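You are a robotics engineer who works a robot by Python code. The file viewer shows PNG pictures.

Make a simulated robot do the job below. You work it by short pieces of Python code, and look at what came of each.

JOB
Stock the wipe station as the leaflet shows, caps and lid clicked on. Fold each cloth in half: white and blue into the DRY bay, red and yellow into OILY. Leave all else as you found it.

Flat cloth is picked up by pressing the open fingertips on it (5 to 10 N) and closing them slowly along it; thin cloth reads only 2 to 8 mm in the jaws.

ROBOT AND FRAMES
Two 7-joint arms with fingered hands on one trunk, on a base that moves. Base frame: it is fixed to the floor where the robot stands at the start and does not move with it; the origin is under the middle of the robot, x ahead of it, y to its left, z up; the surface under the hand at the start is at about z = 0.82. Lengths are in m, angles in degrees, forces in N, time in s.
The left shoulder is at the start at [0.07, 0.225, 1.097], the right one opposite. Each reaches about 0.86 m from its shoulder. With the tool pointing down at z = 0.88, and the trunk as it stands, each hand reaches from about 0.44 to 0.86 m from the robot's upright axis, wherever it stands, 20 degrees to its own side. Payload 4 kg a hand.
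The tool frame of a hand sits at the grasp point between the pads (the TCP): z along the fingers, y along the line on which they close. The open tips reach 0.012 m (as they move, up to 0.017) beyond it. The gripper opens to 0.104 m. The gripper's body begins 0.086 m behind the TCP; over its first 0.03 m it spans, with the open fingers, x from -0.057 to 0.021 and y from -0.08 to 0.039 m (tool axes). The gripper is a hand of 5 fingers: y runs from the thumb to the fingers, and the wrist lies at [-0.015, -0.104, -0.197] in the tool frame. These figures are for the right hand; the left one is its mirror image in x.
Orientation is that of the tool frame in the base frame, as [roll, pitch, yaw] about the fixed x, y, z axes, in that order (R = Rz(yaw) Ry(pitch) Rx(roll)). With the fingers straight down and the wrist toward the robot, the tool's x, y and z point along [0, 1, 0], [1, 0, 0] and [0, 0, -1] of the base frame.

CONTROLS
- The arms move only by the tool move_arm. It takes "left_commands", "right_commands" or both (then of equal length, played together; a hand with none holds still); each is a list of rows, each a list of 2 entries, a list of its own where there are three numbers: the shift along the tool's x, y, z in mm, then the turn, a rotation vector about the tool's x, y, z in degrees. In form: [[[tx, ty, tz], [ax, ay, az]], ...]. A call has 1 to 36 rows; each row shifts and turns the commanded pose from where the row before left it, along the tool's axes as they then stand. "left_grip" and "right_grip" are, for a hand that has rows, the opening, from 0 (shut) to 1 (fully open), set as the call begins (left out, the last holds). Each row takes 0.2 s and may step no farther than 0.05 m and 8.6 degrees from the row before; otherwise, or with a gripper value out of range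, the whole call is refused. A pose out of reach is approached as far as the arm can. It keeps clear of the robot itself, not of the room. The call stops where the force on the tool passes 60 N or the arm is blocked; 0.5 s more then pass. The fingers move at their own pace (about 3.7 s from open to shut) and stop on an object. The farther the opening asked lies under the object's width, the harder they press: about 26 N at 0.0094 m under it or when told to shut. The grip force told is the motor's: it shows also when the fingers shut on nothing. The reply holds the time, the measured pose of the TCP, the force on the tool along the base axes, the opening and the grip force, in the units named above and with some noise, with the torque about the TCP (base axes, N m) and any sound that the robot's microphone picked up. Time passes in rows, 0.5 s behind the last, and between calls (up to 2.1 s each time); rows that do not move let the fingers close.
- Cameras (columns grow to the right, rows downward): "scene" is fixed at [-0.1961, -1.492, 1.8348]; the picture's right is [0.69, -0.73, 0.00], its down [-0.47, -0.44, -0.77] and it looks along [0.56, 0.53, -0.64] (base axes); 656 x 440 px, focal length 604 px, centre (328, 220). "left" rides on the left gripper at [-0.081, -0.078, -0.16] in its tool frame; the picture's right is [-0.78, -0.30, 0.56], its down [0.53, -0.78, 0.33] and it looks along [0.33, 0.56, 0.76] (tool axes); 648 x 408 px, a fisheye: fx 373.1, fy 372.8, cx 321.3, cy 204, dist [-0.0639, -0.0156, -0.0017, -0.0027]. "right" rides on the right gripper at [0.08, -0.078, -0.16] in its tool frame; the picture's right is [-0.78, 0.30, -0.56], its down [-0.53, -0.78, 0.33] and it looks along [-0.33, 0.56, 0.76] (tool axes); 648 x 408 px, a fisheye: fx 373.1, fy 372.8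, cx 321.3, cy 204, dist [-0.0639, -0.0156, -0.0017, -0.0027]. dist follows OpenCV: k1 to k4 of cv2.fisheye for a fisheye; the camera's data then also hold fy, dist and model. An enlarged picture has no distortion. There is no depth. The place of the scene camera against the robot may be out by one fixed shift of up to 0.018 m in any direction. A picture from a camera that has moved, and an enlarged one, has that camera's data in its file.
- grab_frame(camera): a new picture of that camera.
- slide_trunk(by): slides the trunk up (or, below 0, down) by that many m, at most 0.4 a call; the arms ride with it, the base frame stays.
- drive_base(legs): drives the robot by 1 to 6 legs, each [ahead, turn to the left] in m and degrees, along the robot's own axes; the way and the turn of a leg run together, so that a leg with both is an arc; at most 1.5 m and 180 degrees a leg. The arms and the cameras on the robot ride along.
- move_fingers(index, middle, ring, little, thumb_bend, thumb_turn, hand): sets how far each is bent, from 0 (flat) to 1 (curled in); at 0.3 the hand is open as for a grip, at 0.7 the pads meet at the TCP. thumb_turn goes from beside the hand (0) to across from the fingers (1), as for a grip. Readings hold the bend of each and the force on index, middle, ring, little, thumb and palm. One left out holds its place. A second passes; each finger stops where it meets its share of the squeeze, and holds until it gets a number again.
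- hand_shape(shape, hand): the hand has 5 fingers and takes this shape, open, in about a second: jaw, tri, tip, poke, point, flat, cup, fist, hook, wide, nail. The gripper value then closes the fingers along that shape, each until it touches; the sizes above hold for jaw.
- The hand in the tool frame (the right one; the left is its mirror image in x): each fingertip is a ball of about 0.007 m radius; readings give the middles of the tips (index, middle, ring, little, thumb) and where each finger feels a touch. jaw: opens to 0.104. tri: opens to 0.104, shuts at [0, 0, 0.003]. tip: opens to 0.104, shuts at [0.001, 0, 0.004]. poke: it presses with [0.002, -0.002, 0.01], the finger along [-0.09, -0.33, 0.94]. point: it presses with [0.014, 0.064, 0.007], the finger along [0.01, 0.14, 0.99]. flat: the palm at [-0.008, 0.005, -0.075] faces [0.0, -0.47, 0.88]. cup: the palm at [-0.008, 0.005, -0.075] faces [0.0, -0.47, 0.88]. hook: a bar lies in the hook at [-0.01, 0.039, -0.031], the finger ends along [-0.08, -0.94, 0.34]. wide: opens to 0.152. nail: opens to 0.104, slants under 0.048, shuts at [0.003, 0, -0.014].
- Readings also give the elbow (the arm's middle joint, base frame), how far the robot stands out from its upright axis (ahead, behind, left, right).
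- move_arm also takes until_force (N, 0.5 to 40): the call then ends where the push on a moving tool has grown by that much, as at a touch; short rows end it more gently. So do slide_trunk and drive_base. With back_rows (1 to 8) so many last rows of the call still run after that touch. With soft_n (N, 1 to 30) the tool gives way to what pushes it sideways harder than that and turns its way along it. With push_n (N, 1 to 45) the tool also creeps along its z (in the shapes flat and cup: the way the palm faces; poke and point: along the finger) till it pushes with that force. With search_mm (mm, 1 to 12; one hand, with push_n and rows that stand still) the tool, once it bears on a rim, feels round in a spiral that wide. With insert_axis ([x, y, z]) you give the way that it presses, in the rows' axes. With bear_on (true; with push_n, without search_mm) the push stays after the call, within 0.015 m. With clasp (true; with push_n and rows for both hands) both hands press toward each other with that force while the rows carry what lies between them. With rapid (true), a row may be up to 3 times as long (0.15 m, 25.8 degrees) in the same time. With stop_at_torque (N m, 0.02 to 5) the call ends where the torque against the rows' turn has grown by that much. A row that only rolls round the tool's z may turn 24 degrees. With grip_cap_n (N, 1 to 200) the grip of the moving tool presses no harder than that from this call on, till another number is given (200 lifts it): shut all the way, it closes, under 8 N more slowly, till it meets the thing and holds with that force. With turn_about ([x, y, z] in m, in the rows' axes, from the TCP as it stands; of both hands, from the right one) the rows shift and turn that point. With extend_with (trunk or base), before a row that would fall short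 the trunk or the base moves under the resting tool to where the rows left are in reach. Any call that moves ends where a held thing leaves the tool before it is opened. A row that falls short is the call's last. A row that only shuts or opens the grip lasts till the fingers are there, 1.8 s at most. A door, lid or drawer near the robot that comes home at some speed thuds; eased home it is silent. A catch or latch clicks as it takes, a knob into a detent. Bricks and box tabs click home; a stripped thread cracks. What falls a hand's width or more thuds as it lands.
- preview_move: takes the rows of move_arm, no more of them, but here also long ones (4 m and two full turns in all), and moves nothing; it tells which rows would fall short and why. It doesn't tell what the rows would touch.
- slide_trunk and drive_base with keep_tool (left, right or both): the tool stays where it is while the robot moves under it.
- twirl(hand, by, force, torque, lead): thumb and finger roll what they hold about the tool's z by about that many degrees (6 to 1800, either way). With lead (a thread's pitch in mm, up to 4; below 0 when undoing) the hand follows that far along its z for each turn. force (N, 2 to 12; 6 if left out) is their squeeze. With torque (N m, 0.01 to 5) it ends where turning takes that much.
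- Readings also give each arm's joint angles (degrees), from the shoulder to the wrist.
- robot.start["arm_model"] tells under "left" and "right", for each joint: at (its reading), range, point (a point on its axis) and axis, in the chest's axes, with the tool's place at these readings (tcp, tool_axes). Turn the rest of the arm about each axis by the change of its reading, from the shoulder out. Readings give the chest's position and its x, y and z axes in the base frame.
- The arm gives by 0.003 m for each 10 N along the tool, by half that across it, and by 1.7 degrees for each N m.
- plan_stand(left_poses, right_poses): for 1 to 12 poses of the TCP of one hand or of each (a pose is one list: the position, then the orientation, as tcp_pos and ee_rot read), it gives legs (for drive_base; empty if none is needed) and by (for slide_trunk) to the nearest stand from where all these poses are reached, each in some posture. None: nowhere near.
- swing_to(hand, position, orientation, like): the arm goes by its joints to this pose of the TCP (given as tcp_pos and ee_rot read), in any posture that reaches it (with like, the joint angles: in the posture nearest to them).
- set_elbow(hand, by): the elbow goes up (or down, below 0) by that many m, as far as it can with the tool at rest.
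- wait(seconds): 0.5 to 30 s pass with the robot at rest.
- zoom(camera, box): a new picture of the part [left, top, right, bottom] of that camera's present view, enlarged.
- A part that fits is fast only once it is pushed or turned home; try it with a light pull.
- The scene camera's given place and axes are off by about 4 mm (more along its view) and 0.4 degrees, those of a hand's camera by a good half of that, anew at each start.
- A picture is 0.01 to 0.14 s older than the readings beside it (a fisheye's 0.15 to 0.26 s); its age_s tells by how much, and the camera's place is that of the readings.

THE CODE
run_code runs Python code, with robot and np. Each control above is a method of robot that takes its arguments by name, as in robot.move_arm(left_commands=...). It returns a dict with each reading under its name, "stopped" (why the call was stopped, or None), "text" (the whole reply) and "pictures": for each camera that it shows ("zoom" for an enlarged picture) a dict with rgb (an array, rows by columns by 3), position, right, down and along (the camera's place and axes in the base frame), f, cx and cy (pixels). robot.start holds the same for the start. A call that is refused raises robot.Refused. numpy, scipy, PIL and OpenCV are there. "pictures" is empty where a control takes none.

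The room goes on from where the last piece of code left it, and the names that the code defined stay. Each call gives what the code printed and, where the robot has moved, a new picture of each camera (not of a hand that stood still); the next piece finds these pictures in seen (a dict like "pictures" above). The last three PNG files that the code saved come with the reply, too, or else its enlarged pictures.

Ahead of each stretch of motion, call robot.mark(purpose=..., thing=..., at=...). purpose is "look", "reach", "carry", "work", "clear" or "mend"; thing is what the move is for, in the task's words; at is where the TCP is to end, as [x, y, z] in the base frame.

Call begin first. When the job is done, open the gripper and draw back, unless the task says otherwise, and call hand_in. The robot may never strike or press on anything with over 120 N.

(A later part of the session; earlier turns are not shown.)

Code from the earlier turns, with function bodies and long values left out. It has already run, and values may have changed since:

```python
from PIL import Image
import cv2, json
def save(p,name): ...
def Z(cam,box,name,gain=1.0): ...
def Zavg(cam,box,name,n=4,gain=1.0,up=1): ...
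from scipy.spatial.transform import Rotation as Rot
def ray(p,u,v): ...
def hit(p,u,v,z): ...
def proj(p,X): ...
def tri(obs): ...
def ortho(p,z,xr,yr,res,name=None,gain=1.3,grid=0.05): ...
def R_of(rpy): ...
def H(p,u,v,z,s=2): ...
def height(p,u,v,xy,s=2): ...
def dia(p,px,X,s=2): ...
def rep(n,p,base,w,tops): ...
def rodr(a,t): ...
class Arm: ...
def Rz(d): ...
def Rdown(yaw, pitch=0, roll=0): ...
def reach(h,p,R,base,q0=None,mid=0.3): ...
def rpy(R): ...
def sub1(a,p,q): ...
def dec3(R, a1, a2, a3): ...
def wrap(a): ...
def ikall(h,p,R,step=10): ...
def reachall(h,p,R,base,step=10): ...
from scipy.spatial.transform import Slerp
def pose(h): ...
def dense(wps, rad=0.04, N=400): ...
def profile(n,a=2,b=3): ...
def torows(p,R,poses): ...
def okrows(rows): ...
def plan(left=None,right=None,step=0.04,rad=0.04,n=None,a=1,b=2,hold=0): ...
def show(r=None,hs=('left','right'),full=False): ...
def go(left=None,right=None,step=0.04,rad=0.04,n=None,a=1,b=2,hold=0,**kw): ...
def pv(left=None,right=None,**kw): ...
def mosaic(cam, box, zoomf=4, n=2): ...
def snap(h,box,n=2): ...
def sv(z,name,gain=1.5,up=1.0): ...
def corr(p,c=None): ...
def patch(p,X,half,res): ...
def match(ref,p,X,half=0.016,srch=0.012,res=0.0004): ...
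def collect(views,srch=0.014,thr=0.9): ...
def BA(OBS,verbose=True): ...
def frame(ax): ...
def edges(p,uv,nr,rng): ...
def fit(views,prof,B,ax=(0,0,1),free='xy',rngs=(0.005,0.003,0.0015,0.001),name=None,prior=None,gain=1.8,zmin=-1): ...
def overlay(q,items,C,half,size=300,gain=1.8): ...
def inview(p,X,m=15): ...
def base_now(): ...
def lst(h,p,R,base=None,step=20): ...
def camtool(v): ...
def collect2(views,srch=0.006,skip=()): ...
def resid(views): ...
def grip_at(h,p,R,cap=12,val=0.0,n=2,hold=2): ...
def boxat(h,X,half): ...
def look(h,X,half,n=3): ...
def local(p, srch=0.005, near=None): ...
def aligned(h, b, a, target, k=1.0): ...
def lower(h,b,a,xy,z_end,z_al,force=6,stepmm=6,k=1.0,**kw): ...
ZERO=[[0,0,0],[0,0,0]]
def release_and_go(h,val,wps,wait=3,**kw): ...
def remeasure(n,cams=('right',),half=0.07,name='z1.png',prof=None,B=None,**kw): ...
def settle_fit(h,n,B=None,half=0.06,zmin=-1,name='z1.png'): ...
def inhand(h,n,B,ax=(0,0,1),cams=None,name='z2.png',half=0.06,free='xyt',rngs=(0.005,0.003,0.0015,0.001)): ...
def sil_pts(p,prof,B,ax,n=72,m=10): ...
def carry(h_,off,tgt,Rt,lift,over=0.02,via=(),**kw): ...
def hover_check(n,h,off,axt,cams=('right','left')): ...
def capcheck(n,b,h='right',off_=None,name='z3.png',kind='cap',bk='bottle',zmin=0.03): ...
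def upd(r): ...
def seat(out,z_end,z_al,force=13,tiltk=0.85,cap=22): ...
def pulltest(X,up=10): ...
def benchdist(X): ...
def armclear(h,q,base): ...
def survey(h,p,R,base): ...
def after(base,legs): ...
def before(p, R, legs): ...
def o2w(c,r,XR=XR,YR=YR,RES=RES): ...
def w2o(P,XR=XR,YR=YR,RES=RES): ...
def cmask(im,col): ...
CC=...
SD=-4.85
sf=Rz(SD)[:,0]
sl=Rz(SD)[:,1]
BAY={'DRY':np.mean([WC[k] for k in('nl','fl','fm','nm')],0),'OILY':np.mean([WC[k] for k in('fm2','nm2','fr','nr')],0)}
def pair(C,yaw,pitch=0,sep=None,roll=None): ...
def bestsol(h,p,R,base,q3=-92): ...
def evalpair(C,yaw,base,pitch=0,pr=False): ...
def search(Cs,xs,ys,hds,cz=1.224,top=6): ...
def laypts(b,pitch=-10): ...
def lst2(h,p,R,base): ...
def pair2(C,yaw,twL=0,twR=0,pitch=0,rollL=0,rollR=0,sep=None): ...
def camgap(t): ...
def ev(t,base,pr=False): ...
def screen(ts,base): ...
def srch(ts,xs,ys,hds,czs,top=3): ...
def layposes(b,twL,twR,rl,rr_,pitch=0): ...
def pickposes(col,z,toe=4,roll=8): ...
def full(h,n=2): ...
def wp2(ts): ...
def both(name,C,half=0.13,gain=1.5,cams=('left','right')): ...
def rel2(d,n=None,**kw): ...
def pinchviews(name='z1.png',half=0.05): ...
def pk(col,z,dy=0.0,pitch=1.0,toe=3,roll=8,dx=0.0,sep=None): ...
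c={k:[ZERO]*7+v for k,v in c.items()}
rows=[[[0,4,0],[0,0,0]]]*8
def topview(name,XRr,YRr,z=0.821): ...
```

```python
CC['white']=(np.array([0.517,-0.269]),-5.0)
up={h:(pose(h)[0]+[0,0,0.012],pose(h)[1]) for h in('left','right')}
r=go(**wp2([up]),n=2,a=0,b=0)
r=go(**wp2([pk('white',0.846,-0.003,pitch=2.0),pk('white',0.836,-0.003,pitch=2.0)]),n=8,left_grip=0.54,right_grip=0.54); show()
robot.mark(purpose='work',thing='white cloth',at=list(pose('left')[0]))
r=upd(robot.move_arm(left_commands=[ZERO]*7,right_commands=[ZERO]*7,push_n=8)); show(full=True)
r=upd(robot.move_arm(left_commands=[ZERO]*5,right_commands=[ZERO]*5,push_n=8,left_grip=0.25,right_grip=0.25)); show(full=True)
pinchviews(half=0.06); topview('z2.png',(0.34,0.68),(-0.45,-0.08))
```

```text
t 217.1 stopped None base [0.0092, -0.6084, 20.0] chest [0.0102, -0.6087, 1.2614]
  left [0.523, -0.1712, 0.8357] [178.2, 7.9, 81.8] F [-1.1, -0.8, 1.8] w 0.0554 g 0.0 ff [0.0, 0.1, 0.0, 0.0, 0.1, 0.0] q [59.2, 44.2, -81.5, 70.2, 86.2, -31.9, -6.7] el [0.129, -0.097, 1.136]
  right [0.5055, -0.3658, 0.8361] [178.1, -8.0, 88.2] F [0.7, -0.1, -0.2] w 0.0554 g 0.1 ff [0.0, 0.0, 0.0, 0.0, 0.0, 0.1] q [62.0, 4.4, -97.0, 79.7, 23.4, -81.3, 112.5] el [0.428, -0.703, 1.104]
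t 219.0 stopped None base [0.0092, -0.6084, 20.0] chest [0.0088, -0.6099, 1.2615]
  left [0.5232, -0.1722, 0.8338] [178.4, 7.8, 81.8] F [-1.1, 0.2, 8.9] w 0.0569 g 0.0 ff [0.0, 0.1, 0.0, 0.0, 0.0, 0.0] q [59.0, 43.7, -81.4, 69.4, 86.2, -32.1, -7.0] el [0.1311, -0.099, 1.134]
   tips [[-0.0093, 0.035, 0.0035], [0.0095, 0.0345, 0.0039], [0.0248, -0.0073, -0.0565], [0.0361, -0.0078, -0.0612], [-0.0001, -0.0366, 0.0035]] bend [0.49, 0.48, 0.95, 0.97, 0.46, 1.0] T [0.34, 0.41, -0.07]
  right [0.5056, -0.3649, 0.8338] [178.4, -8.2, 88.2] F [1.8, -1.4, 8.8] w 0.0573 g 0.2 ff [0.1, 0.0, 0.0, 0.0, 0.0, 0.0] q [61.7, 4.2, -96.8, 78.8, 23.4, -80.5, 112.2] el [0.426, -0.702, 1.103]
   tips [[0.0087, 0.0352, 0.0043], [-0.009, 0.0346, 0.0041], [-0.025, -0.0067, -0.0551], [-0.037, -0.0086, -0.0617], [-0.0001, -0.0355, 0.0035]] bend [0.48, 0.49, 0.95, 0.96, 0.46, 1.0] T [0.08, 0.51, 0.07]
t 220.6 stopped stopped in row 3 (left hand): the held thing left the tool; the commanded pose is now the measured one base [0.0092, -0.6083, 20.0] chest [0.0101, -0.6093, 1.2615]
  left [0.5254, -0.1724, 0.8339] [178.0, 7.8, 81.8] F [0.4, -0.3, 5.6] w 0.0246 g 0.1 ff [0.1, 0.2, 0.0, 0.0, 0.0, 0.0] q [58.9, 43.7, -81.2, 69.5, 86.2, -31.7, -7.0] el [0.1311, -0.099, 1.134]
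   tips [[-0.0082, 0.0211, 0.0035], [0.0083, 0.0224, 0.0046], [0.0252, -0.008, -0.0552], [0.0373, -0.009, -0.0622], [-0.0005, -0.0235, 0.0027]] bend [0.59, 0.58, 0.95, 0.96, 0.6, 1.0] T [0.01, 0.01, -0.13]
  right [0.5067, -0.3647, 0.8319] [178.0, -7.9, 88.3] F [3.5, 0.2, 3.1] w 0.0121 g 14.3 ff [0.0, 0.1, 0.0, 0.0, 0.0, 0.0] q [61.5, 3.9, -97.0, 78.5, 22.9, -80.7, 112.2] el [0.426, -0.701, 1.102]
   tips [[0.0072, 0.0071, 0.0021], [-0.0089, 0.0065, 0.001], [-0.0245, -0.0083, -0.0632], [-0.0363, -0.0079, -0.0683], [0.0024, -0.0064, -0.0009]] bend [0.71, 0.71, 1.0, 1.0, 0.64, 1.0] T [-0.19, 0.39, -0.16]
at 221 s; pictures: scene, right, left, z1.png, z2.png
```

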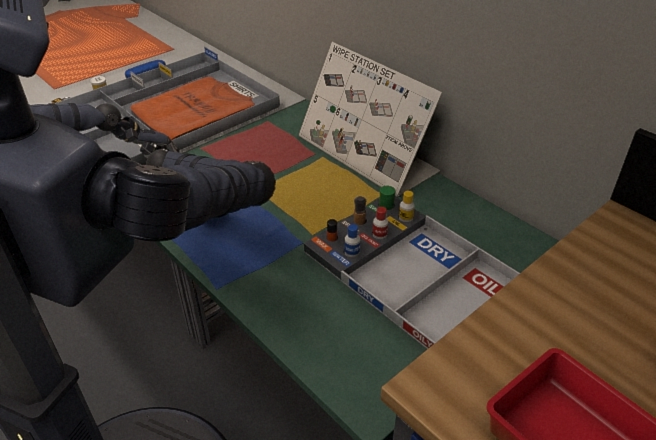

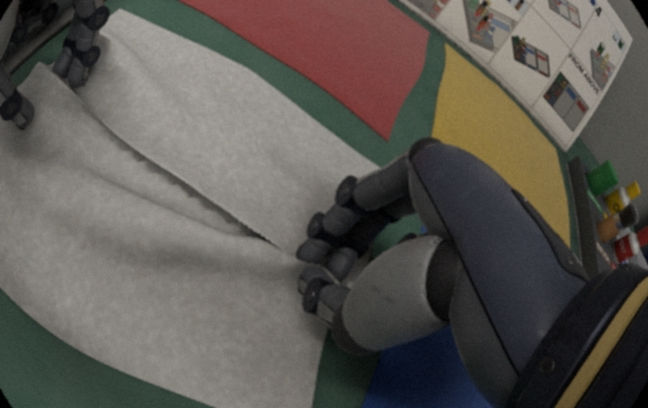

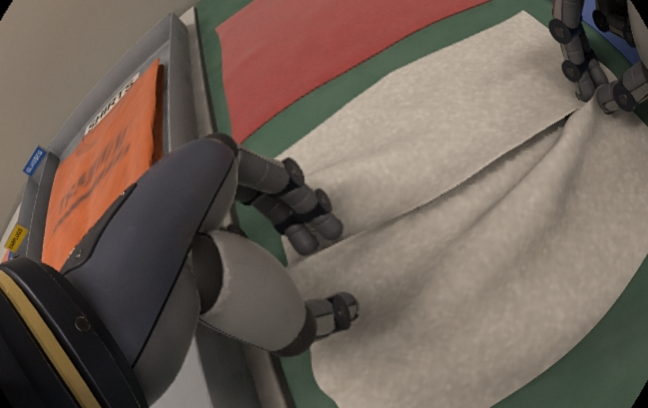

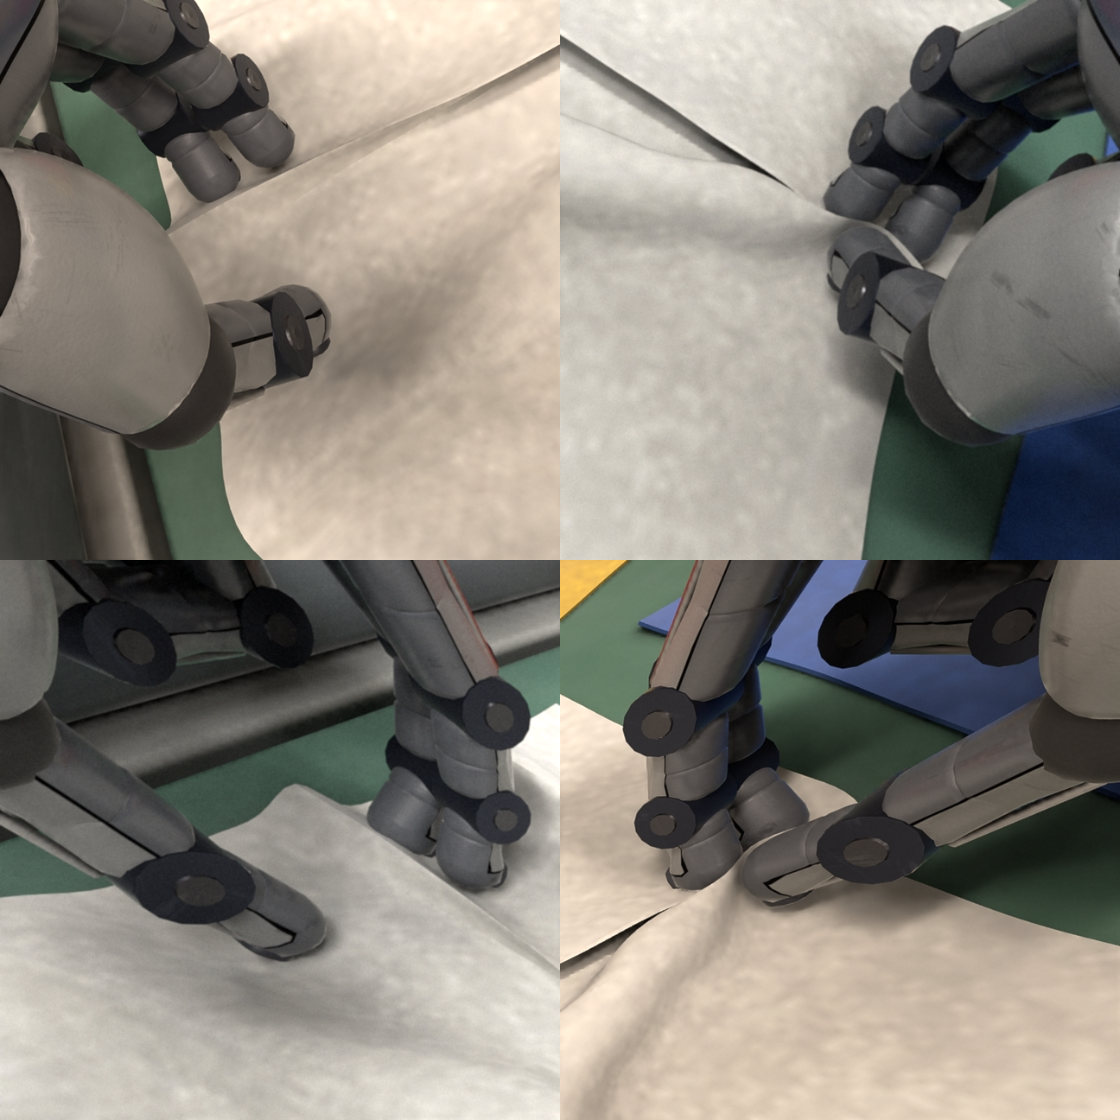

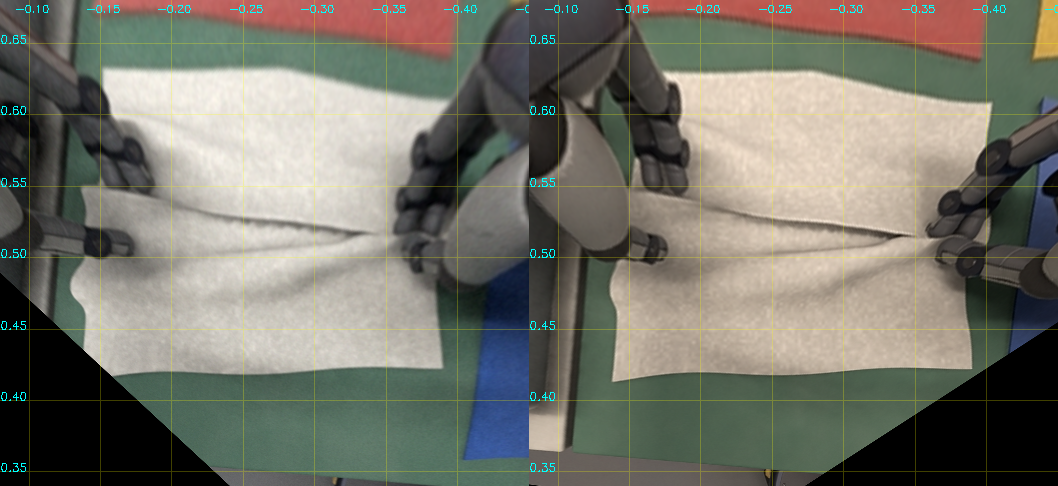

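```python
r=upd(robot.move_arm(left_commands=[ZERO]*5,push_n=7,left_grip=0.0,grip_cap_n=13)); show(full=True)
pinchviews(half=0.05); topview('z2.png',(0.34,0.68),(-0.45,-0.08))
```

```text
t 223.7 stopped None base [0.0092, -0.6084, 20.0] chest [0.0093, -0.6099, 1.2615]
  left [0.526, -0.1726, 0.8334] [177.8, 7.7, 81.8] F [0.8, -0.2, 8.2] w 0.0 g 12.8 ff [0.0, 0.7, 0.1, 0.1, 0.1, 0.0] q [58.7, 43.5, -81.0, 69.2, 86.1, -31.4, -7.2] el [0.132, -0.099, 1.133]
   tips [[-0.0064, -0.0025, 0.0027], [0.0085, 0.0028, 0.0039], [0.0256, -0.0049, -0.0651], [0.0371, -0.0074, -0.0695], [-0.0002, -0.0103, 0.0021]] bend [0.72, 0.71, 1.0, 1.0, 0.66, 1.0] T [0.06, 0.0, -0.11]
  right [0.5067, -0.3651, 0.8332] [177.9, -7.9, 88.3] F [3.9, -0.5, 4.5] w 0.0047 g 1.0 ff [0.0, 0.0, 0.0, 0.0, 0.0, 0.0] q [61.6, 3.9, -96.9, 78.5, 22.9, -80.8, 112.1] el [0.426, -0.701, 1.102]
   tips [[0.0086, 0.0052, 0.0042], [-0.0092, 0.0053, 0.0034], [-0.0247, -0.0072, -0.0572], [-0.0371, -0.0075, -0.0632], [0.0001, -0.0116, 0.0019]] bend [0.7, 0.71, 0.96, 0.97, 0.65, 1.0] T [-0.31, 0.4, -0.13]
at 224 s; pictures: scene, right, left, z1.png, z2.png
```

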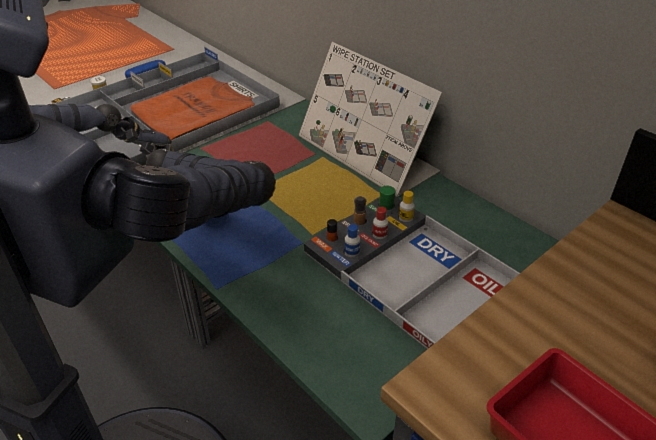

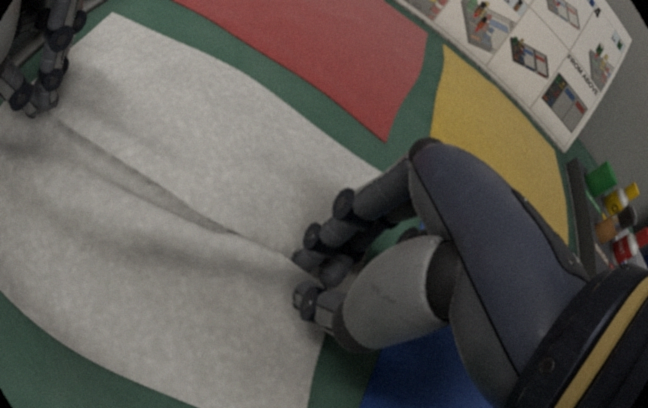

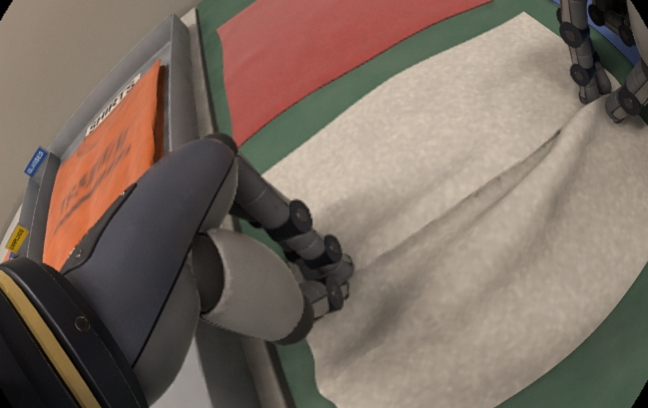

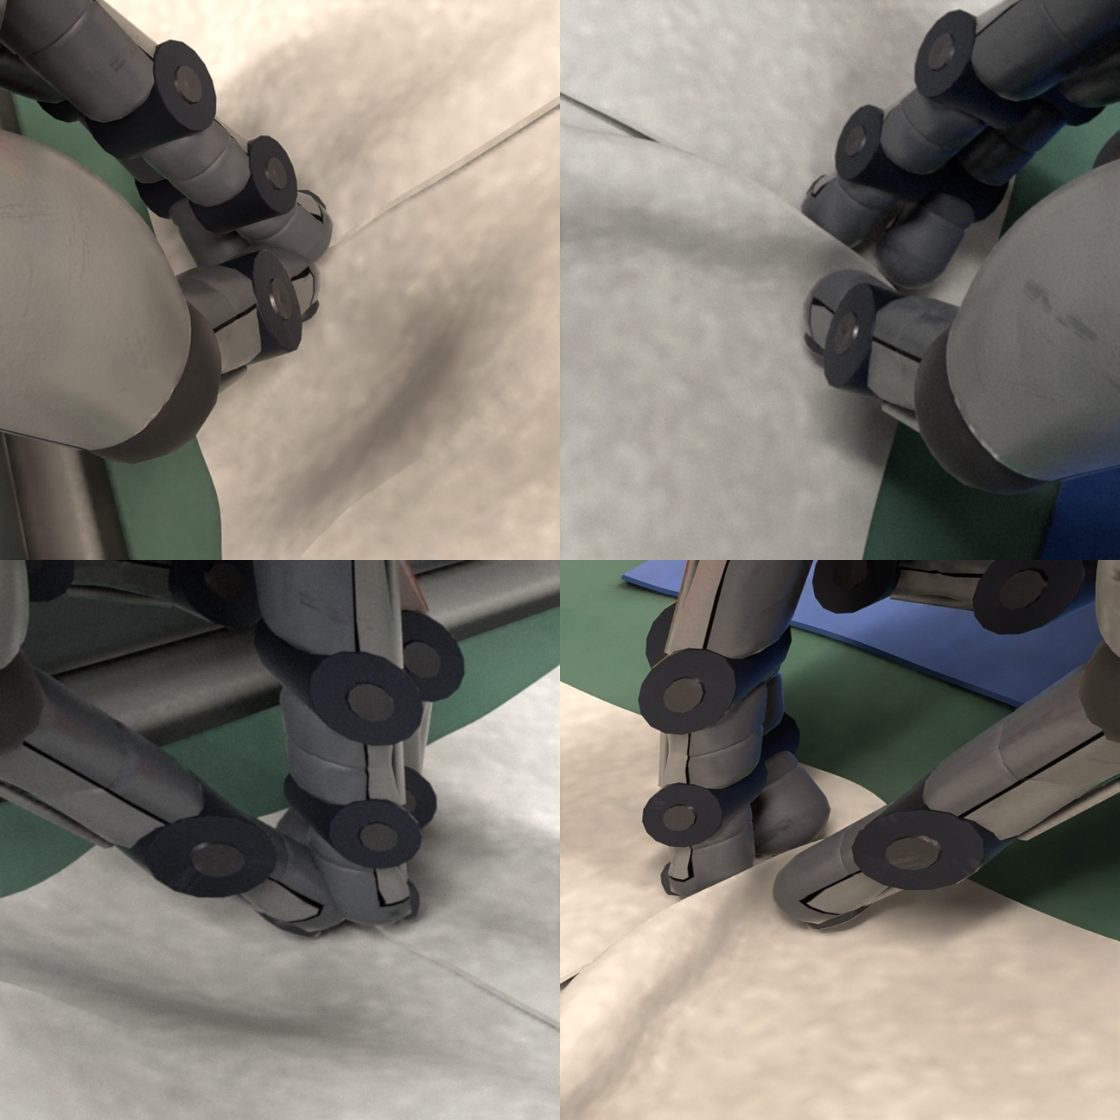

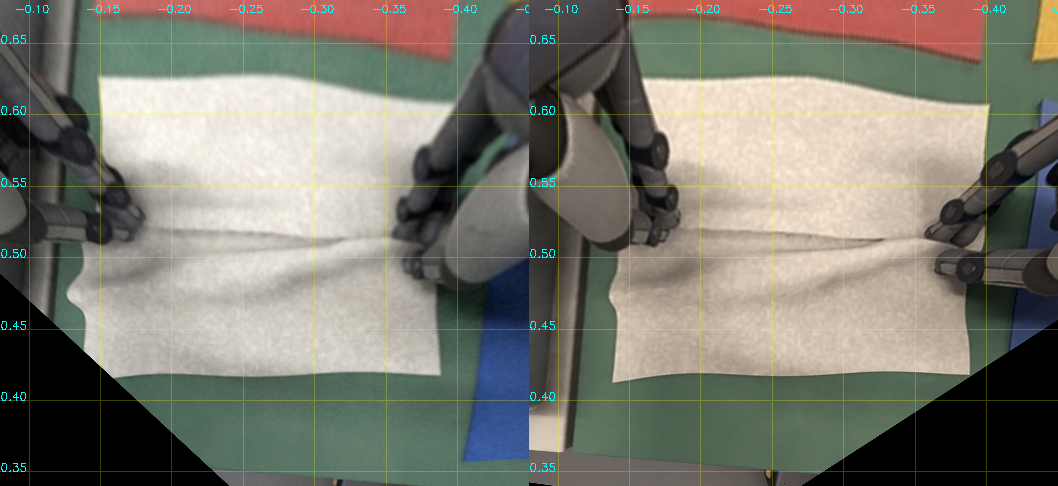

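```python
r=upd(robot.move_arm(right_commands=[ZERO]*2,right_grip=0.0,grip_cap_n=13)); show(hs=['right'],full=True)
r=rel2(np.array([0,0,0.035]),step=0.007,hold=1); show(full=True)
pinchviews(half=0.06)
```

```text
t 224.8 stopped None base [0.0092, -0.6084, 20.0] chest [0.0093, -0.6099, 1.2614]
  right [0.5071, -0.3651, 0.8333] [177.9, -7.9, 88.3] F [3.9, -1.0, 4.5] w 0.0 g 13.2 ff [0.0, 0.0, 0.0, 0.0, 0.1, 0.0] q [61.6, 3.9, -96.9, 78.5, 22.9, -80.8, 112.1] el [0.426, -0.701, 1.102]
   tips [[0.0082, 0.002, 0.0031], [-0.0075, 0.0028, 0.0033], [-0.0253, -0.0064, -0.0632], [-0.0368, -0.0076, -0.0679], [0.0002, -0.0086, 0.0019]] bend [0.71, 0.71, 1.0, 1.0, 0.68, 1.0] T [-0.26, 0.37, -0.07]
t 226.7 stopped None base [0.0092, -0.6084, 20.0] chest [0.0102, -0.6087, 1.2614]
  left [0.524, -0.1727, 0.8634] [178.2, 7.9, 81.8] F [-0.8, 0.0, -0.6] w 0.0 g 13.0 ff [0.1, 0.1, 0.1, 0.1, 0.0, 0.1] q [61.1, 46.0, -80.6, 74.0, 84.0, -34.8, -3.0] el [0.125, -0.09, 1.147]
   tips [[-0.0064, -0.0025, 0.0027], [0.0105, 0.0, 0.0034], [0.0251, -0.0041, -0.0663], [0.0371, -0.0074, -0.0695], [0.0014, -0.0099, 0.002]] bend [0.72, 0.72, 1.0, 1.0, 0.66, 1.0] T [0.08, -0.12, -0.17]
  right [0.5061, -0.3641, 0.8656] [178.1, -7.9, 88.3] F [0.0, -1.4, 0.4] w 0.0 g 12.8 ff [0.1, 0.0, 0.0, 0.0, 0.0, 0.1] q [63.7, 5.1, -94.4, 82.9, 24.8, -84.7, 110.6] el [0.434, -0.705, 1.114]
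   tips [[0.0082, 0.002, 0.0031], [-0.0099, 0.0003, 0.0032], [-0.025, -0.0042, -0.066], [-0.0374, -0.005, -0.0693], [0.0002, -0.0086, 0.0019]] bend [0.7, 0.72, 1.0, 1.0, 0.68, 1.0] T [0.31, 0.12, 0.02]
at 227 s; pictures: scene, right, left, z1.png
```

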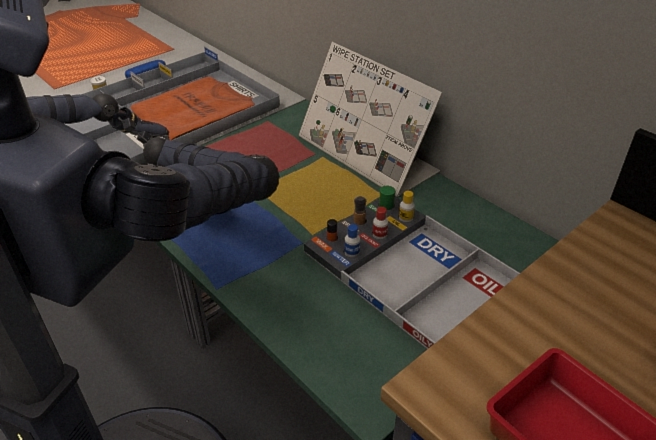

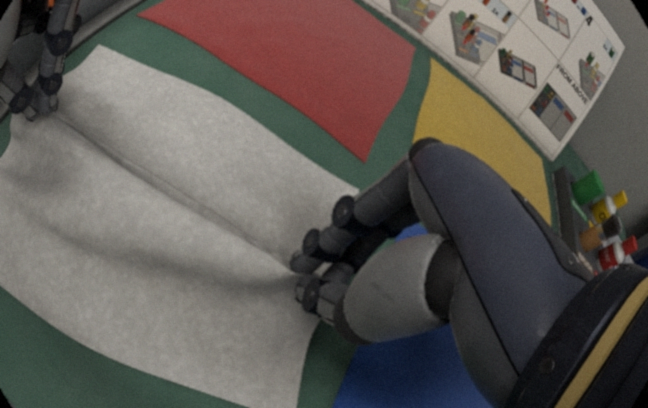

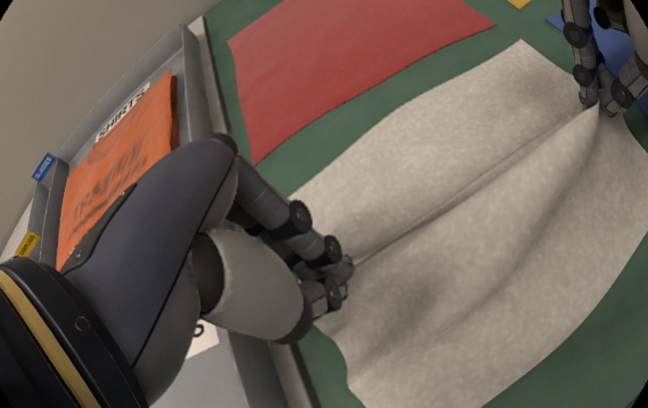

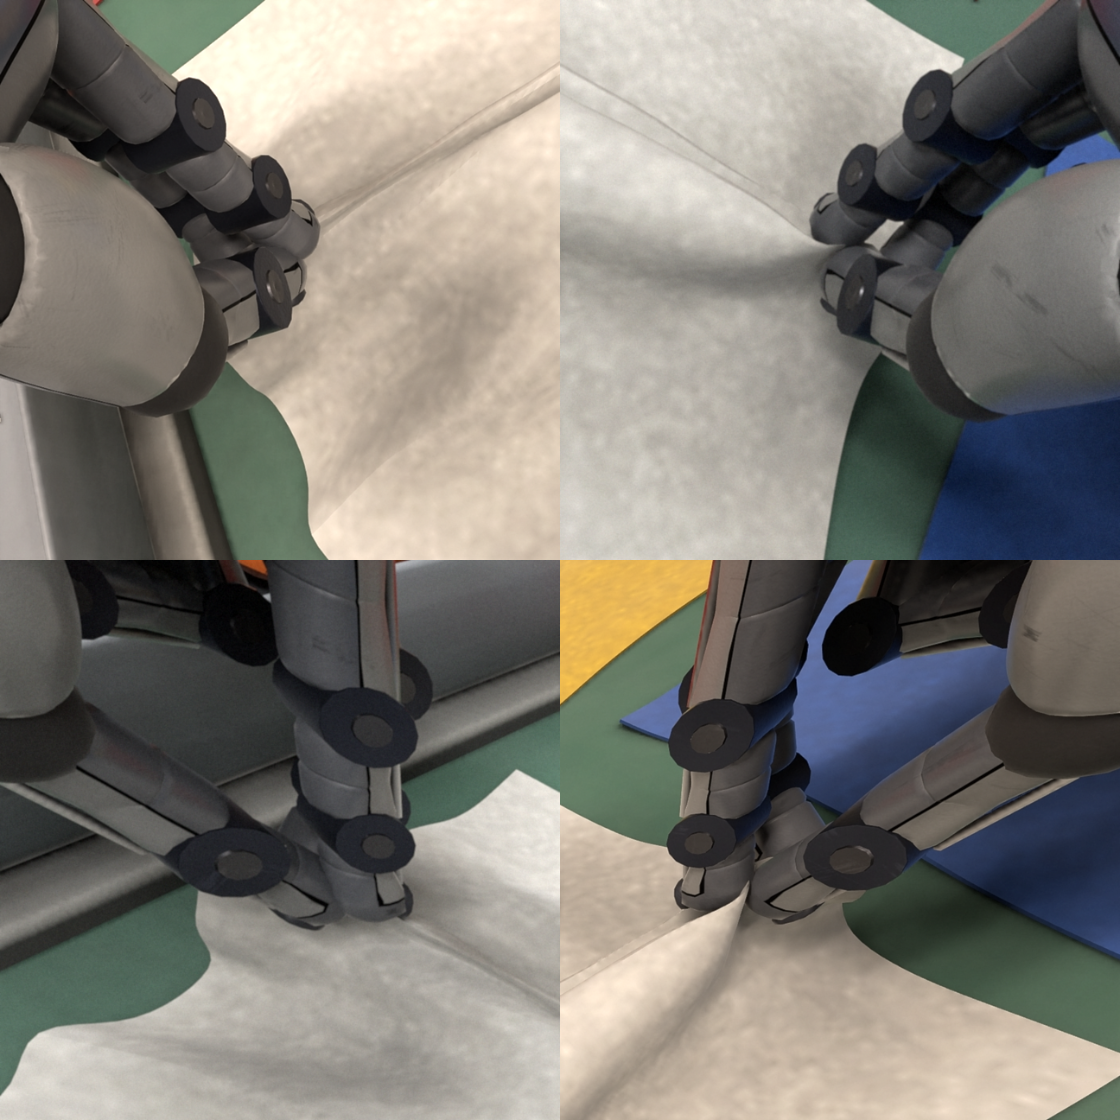

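```python
robot.mark(purpose='carry',thing='white cloth',at=list(pose('left')[0]+[0,0,0.21]))
r=rel2(np.array([0,0,0.14]),step=0.014,hold=1); show(full=True)
C=(pose('left')[0]+pose('right')[0])/2
vl=snap('left',[300,0,648,408],2); vr=snap('right',[0,0,350,408],2)
Image.fromarray(np.hstack([np.clip(v['rgb']*1.4,0,255).astype(np.uint8) for v in(vr,vl)])).save('z1.png')
```

```text
t 229.4 stopped None base [0.0092, -0.6084, 20.0] chest [0.0102, -0.6087, 1.2616]
  left [0.5239, -0.1716, 1.004] [178.1, 7.8, 81.7] F [-1.1, -0.8, 0.2] w 0.0 g 13.0 ff [0.0, 0.0, 0.0, 0.0, 0.0, 0.0] q [73.7, 52.1, -77.5, 85.2, 84.8, -49.4, 5.1] el [0.113, -0.068, 1.2049]
   tips [[-0.0064, -0.0025, 0.0027], [0.0105, 0.0, 0.0034], [0.0251, -0.0041, -0.0663], [0.0371, -0.0074, -0.0695], [0.0014, -0.0099, 0.002]] bend [0.72, 0.72, 1.0, 1.0, 0.66, 1.0] T [0.04, -0.08, -0.06]
  right [0.5061, -0.3645, 1.0058] [178.1, -7.9, 88.3] F [0.9, -0.5, 0.9] w 0.0 g 12.9 ff [0.0, 0.1, 0.1, 0.0, 0.0, 0.0] q [75.6, 6.8, -85.5, 93.8, 36.3, -97.8, 106.3] el [0.46, -0.706, 1.181]
   tips [[0.0082, 0.002, 0.0031], [-0.0099, 0.0003, 0.0032], [-0.025, -0.0042, -0.066], [-0.0374, -0.005, -0.0693], [0.0002, -0.0086, 0.0019]] bend [0.7, 0.72, 1.0, 1.0, 0.68, 1.0] T [0.19, 0.3, -0.16]
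at 231 s; pictures: scene, right, left, z1.png
```

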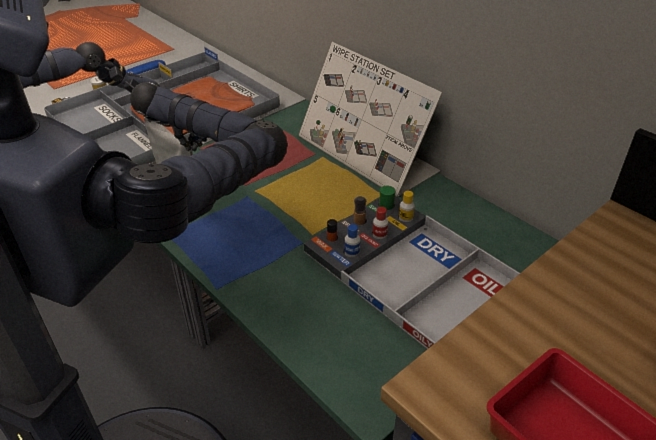

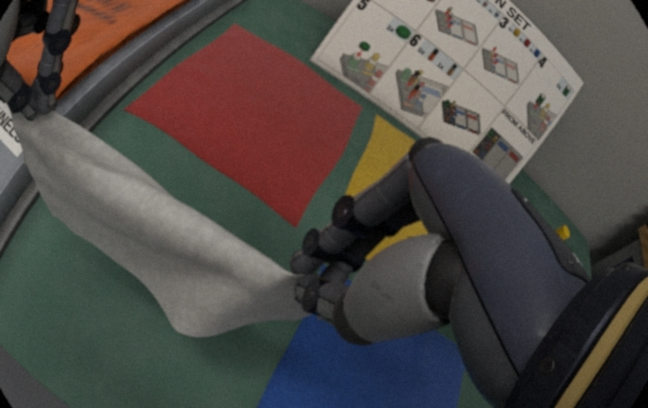

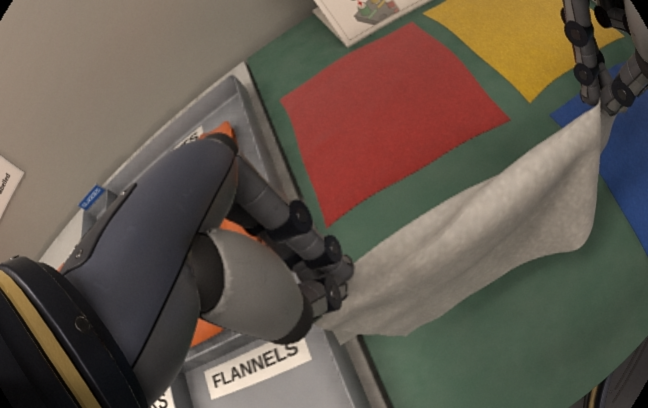

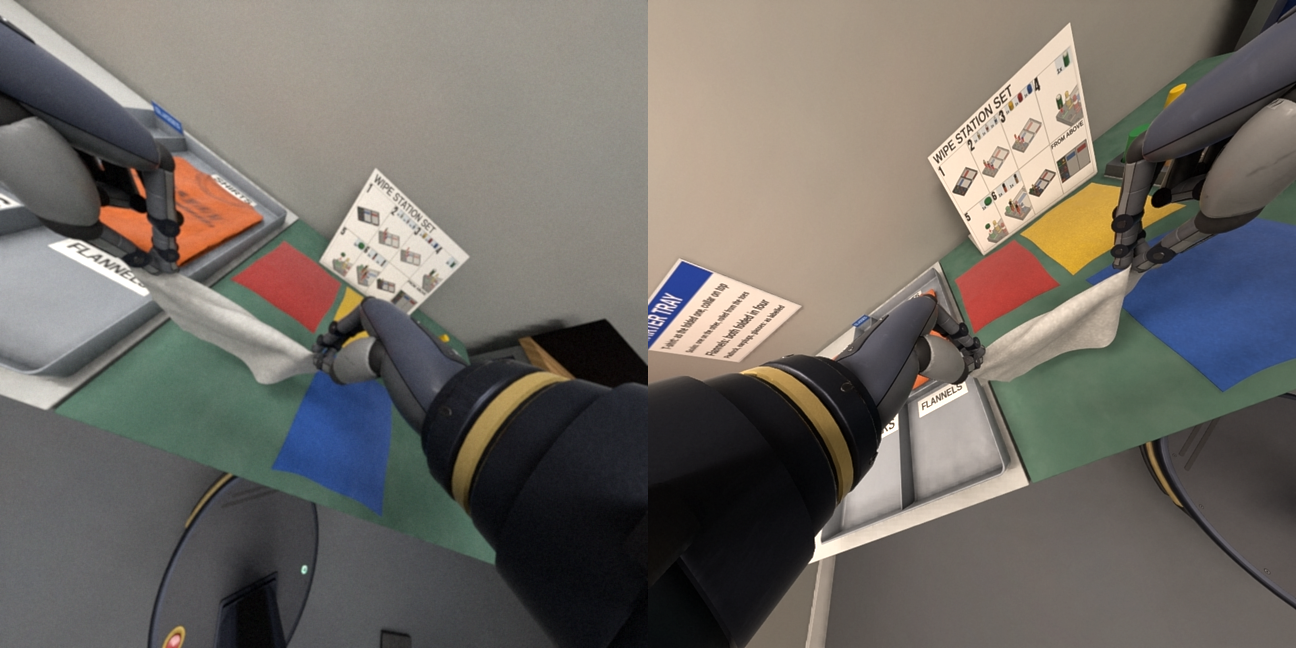

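```python
FL=0.823
def lay(b,u,z,tw=(10,24),roll=(6,10),pitch=0,sep=None,along=0.0):
    C=BAY[b]+sl*(0.0815-u)+sf*along; return pair2(np.r_[C[:2],z],SD-90,tw[0],tw[1],pitch,roll[0],roll[1],sep)
sepnow=np.linalg.norm(pose('left')[0]-pose('right')[0]); print('sep',sepnow,'camgap',camgap(lay('DRY',0,1)))
for base in((0.18,-0.60,-45,1.2615),(0.18,-0.60,-40,1.2615),(0.19,-0.57,-45,1.2615)):
    print(base)
    for u,z in((0.03,1.08),(0.022,0.95),(0.13,0.845)): print(' u,z',u,z); ev(lay('DRY',u,z),base,True)
```

```text
sep 0.19372787615622075 camgap 0.10260759570828737
(0.18, -0.6, -45, 1.2615)
 u,z 0.03 1.08
    left D=0.520 [  99.   48. -102.   79.  111.  -51.  -13.] m44 elbow [ 0.72 -0.49  1.29] [0.676, 0.439, 0.326]
    right D=0.445 [100.   0. -97.  99.  63. -95. 128.] m19 elbow [ 0.31 -1.03  1.32] [0.253, 0.258, 0.311]
 u,z 0.022 0.95
    left D=0.529 [  86.   47. -105.   76.  110.  -37.  -20.] m41 elbow [ 0.72 -0.5   1.24] [0.676, 0.403, 0.315]
    right D=0.462 [  72.   -0.  -94.   95.   36. -100.  123.] m15 elbow [ 0.31 -1.02  1.16] [0.147, 0.152, 0.3]
 u,z 0.13 0.845
    left D=0.617 [ 72.  20. -99.  39. 120. -37. -37.] m36 elbow [ 0.67 -0.64  1.16] [0.529, 0.285, 0.207]
    right D=0.498 [  66.   10. -100.   85.   28.  -80.  118.] m33 elbow [ 0.25 -1.05  1.13] [0.099, 0.104, 0.192]
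(0.18, -0.6, -40, 1.2615)
 u,z 0.03 1.08
    left D=0.539 [  98.   39. -102.   73.  113.  -51.  -16.] m45 elbow [ 0.71 -0.5   1.3 ] [0.692, 0.439, 0.326]
    right D=0.427 [ 98.   6. -96. 104.  62. -99. 130.] m15 elbow [ 0.33 -1.04  1.3 ] [0.237, 0.242, 0.311]
 u,z 0.022 0.95
    left D=0.547 [  86.   38. -105.   70.  113.  -39.  -23.] m42 elbow [ 0.71 -0.5   1.24] [0.679, 0.403, 0.315]
    right D=0.445 [  79.    5. -101.   99.   43.  -97.  132.] m17 elbow [ 0.33 -1.03  1.2 ] [0.158, 0.163, 0.3]
 u,z 0.13 0.845
    left D=0.636 [ 71.   7. -98.  22. 125. -42. -46.] m20 elbow [ 0.63 -0.66  1.15] [0.504, 0.285, 0.207]
    right D=0.481 [ 65.  17. -99.  90.  27. -82. 120.] m32 elbow [ 0.26 -1.06  1.12] [0.085, 0.09, 0.192]
(0.19, -0.57, -45, 1.2615)
 u,z 0.03 1.08
    left D=0.530 [  99.   43. -102.   76.  110.  -50.  -11.] m45 elbow [ 0.73 -0.49  1.3 ] [0.705, 0.439, 0.326]
    right D=0.435 [ 98.   6. -96. 102.  61. -96. 125.] m19 elbow [ 0.3  -1.02  1.31] [0.248, 0.253, 0.311]
 u,z 0.022 0.95
    left D=0.538 [  86.   42. -105.   73.  109.  -37.  -17.] m42 elbow [ 0.73 -0.5   1.24] [0.687, 0.403, 0.315]
    right D=0.452 [  80.    4. -101.   98.   42.  -93.  127.] m21 elbow [ 0.31 -1.01  1.2 ] [0.174, 0.179, 0.3]
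 u,z 0.13 0.845
    left D=0.631 [ 71.  13. -98.  28. 122. -39. -40.] m26 elbow [ 0.65 -0.64  1.15] [0.522, 0.285, 0.207]
    right D=0.496 [ 66.  15. -99.  86.  28. -77. 116.] m37 elbow [ 0.24 -1.03  1.13] [0.114, 0.119, 0.192]
at 231 s; pictures: none, as the robot has not moved
```

```python
TW=(10,24); RL=(5,9)
def pre(t,legs): return {h:before(*t[h],legs) for h in t}
def mid(t1,t2,u):
    a,b=[np.array([t[h][0] for h in('left','right')]) for t in(t1,t2)]
    c=(1-u)*a.mean(0)+u*b.mean(0); d=(1-u)*(a[0]-a[1])+u*(b[0]-b[1]); L=(1-u)*np.linalg.norm(a[0]-a[1])+u*np.linalg.norm(b[0]-b[1]); d*=L/np.linalg.norm(d)
    return {h:(c+s*d/2,Slerp([0,1],Rot.from_matrix([t1[h][1],t2[h][1]]))(u).as_matrix()) for h,s in(('left',1),('right',-1))}
def now(): return {h:pose(h) for h in('left','right')}
def go2(ts,step=0.03,sub=6,a=2,b=3,hold=0,preview=False,**kw):
    # both hands on one clock, keeping their distance
    ts=[now()]+list(ts); fine=[]
    seg=[max(max(np.linalg.norm(t2[h][0]-t1[h][0]),0.005*np.degrees(Rot.from_matrix(t1[h][1].T@t2[h][1]).magnitude())) for h in t1)+1e-6 for t1,t2 in zip(ts,ts[1:])]
    s=np.r_[0,np.cumsum(seg)]
    def at(x):
        x=min(max(x,0),s[-1]); i=min(np.searchsorted(s,x,side='right')-1,len(seg)-1); return mid(ts[i],ts[i+1],(x-s[i])/seg[i])
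    def sm(x):
        t=at(x)
        for i in range(1,len(s)-1):
            r_=min(0.03,0.5*seg[i-1],0.5*seg[i])
            if abs(x-s[i])<r_:
                u=(x-s[i]+r_)/(2*r_); t=mid(mid(at(s[i]-r_),ts[i],u),mid(ts[i],at(s[i]+r_),u),u)
        return t
    n=1
    while np.diff(np.r_[0,profile(n,a,b)]).max()*s[-1]>step: n+=1
    P=[sm(u*s[-1]) for u in profile(n,a,b)]
    c={h+'_commands':torows(*ts[0][h],[t[h] for t in P])+[ZERO]*hold for h in('left','right')}
    assert n+hold<=36 and all(okrows(v) for v in c.values()),n
    if preview:
        r=robot.preview_move(**c); print(n,'rows',r['text'].split('\n')[0] if 'every row' in r['text'] else r['text'][:600]); return 'every row' in r['text']
    return upd(robot.move_arm(**c,**kw))
def legs_to(x,y,hd):
    # one arc to the place, then a turn on the spot
    bx,by,h0,_=base_now(); d=np.array([x-bx,y-by]); L=np.linalg.norm(d); br=wrap(np.degrees(np.arctan2(d[1],d[0]))-h0)
    back=abs(br)>90
    if back: br=wrap(br+180)
    t=2*br; arc=L*(1 if abs(br)<1e-3 else np.radians(br)/np.sin(np.radians(br)))
    return [[round(float(-arc if back else arc),4),round(float(t),2)],[0,round(float(wrap(hd-h0-t)),2)]]
legs=legs_to(0.18,-0.615,-47); print(legs,after(base_now(),legs))
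tA=pre(lay('DRY',0.035,1.08,TW,RL,sep=0.193),legs); print([tA[h][0] for h in tA])
assert go2([tA],preview=True)
robot.mark(purpose='carry',thing='white cloth',at=list(lay('DRY',0.13,0.845)['left'][0]))
r=go2([tA],step=0.02); show()
assert not r['stopped']
r=upd(robot.drive_base(legs=legs)); show()
vs_=look('scene',np.r_[BAY['DRY'][:2],0.98],0.2,2); sv(vs_,'z1.png',1.8,1.3)
```

```text
[[0.1742, -44.03], [0, -22.86]] (np.float64(0.1800280927376705), np.float64(-0.6150070200320502), -47.00185444457537, 1.2616)
[array([ 0.5093, -0.1597,  1.08  ]), array([ 0.4188, -0.3302,  1.08  ])]
7 rows every row is in reach
t 233.5 stopped None base [0.0092, -0.6084, 20.0] chest [0.0104, -0.6088, 1.2613]
  left [0.5088, -0.1607, 1.0793] [180.0, 5.1, 71.9] F [-0.6, -1.1, 1.9] w 0.0 g 13.2 ff [0.1, 0.1, 0.0, 0.1, 0.0, 0.0] q [81.6, 53.1, -75.0, 84.0, 94.3, -61.7, -8.4] el [0.113, -0.064, 1.235]
  right [0.419, -0.3298, 1.0798] [-179.7, -9.0, 85.9] F [0.3, 0.5, -0.5] w 0.0 g 13.2 ff [0.0, 0.0, 0.1, 0.1, 0.0, 0.0] q [92.9, -3.4, -90.6, 96.2, 57.3, -102.2, 123.0] el [0.447, -0.648, 1.278]
t 238.0 stopped None base [0.1742, -0.6156, -46.8] chest [0.1799, -0.6138, 1.2613]
  left [0.7885, -0.8963, 1.0797] [180.0, 5.1, 5.1] F [0.9, -1.6, 1.0] w 0.0 g 12.9 ff [0.0, 0.1, 0.0, 0.0, 0.0, 0.0] q [81.5, 53.0, -74.8, 83.8, 94.2, -61.8, -8.4] el [0.721, -0.495, 1.235]
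  right [0.5965, -0.8797, 1.0805] [-179.8, -9.0, 19.1] F [-0.8, 0.4, -0.4] w 0.0 g 13.6 ff [0.1, 0.0, 0.0, 0.1, 0.1, 0.0] q [92.8, -3.4, -90.4, 96.3, 57.2, -102.4, 123.0] el [0.316, -1.032, 1.277]
at 240 s; pictures: scene, right, left, z1.png
```

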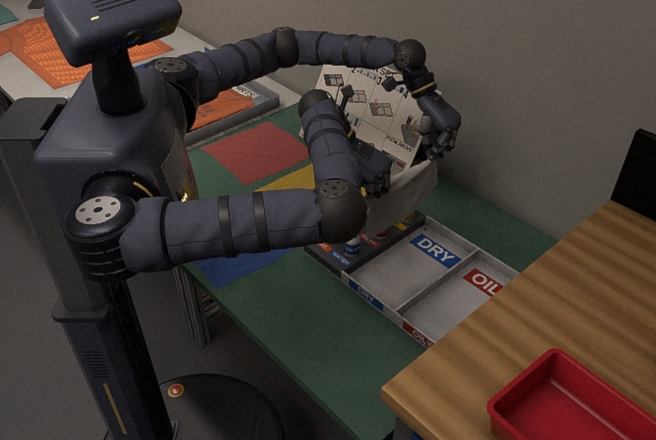

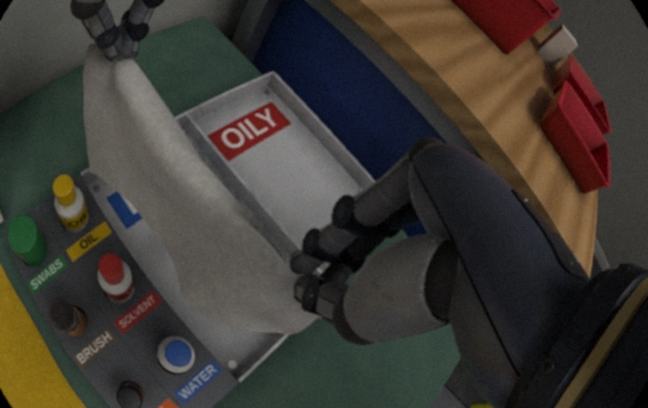

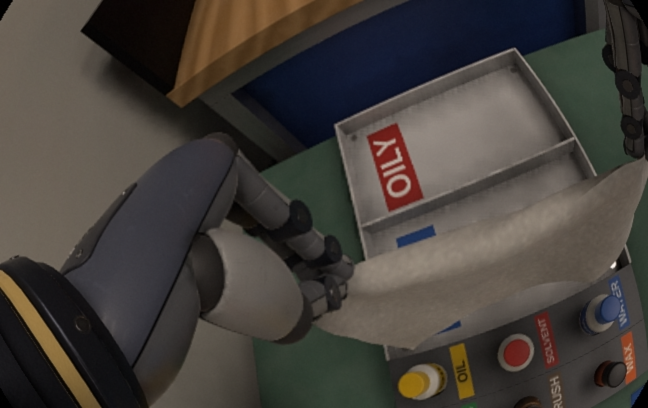

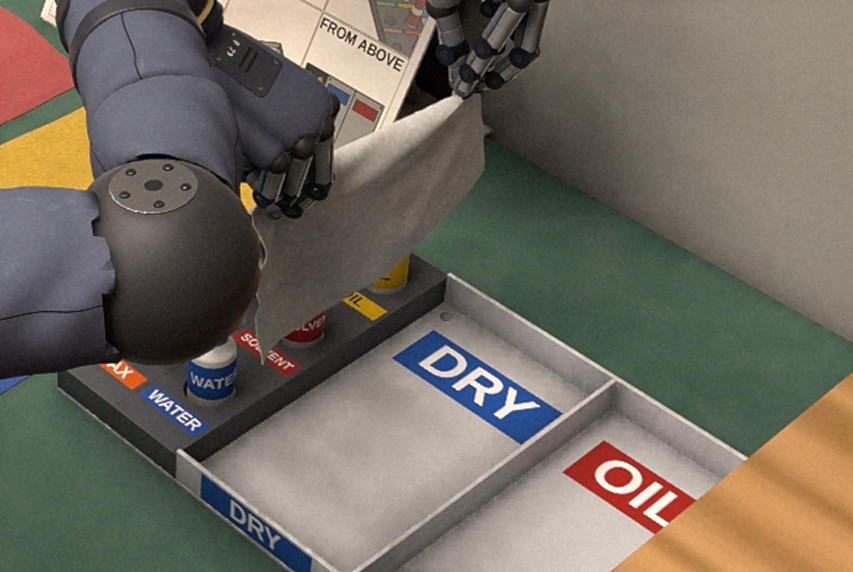

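```python
def sideview(name,z0,z1,u_off=0.0):
    C=(pose('left')[0]+pose('right')[0])/2; v=corr(look('scene',C-[0,0,0.06],0.16,3)); res=0.0005
    a=np.arange(-0.17,0.17,res); zz=np.arange(z1,z0,-res); A,Zz=np.meshgrid(a,zz)
    X=np.r_[C[:2],0]-sl*u_off+A[...,None]*sf+Zz[...,None]*np.array([0,0,1.]); uv=proj(v,X.reshape(-1,3)).reshape(*A.shape,2).astype(np.float32)
    im=cv2.remap(np.clip(v['rgb']*1.9,0,255).astype(np.uint8),uv[...,0],uv[...,1],cv2.INTER_CUBIC)
    for z in np.arange(np.ceil(z0/0.02)*0.02,z1,0.02):
        y=int((z1-z)/res); cv2.line(im,(0,y),(18,y),(0,255,255),1); cv2.putText(im,'%.2f'%z,(20,y+4),0,0.38,(0,255,255),1)
    for x in np.arange(-0.15,0.16,0.05):
        c=int((x+0.17)/res); cv2.line(im,(c,0),(c,12),(0,255,255),1); cv2.putText(im,'%.2f'%x,(c-14,24),0,0.38,(0,255,255),1)
    Image.fromarray(im).save(name)
sideview('z1.png',0.92,1.11)
C=(pose('left')[0]+pose('right')[0])/2
def bayview(name,b,z,cams=('right','left'),half=0.2,gain=1.6):
    ims=[]
    for c in cams:
        v=corr(look(c,np.r_[BAY[b][:2],z],half,2)); res=0.0006
        a=np.arange(0.18,-0.18,-res); u=np.arange(-0.07,0.21,res); U,A=np.meshgrid(u,a)
        X=np.r_[BAY[b][:2],z]+A[...,None]*sf+(0.0815-U)[...,None]*sl; uv=proj(v,X.reshape(-1,3)).reshape(*A.shape,2).astype(np.float32)
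        im=cv2.remap(np.clip(v['rgb']*(gain if c!='scene' else 1.8),0,255).astype(np.uint8),uv[...,0],uv[...,1],cv2.INTER_CUBIC)
        for x in np.arange(-0.04,0.21,0.04):
            k=int((x+0.07)/res); cv2.line(im,(k,0),(k,12),(0,255,255),1); cv2.putText(im,'%.2f'%x,(k-14,24),0,0.38,(0,255,255),1)
        for x in np.arange(-0.15,0.16,0.05):
            k=int((0.18-x)/res); cv2.line(im,(0,k),(10,k),(0,255,255),1); cv2.putText(im,'%.2f'%x,(12,k+4),0,0.38,(0,255,255),1)
        cv2.rectangle(im,(int(0.07/res),int(0.035/res)),(int(0.233/res),int(0.325/res)),(255,0,255),1)
        ims.append(im)
    Image.fromarray(np.hstack(ims)).save(name)
bayview('z2.png','DRY',0.965)
```

```text
at 241 s; pictures: z1.png, z2.png
```

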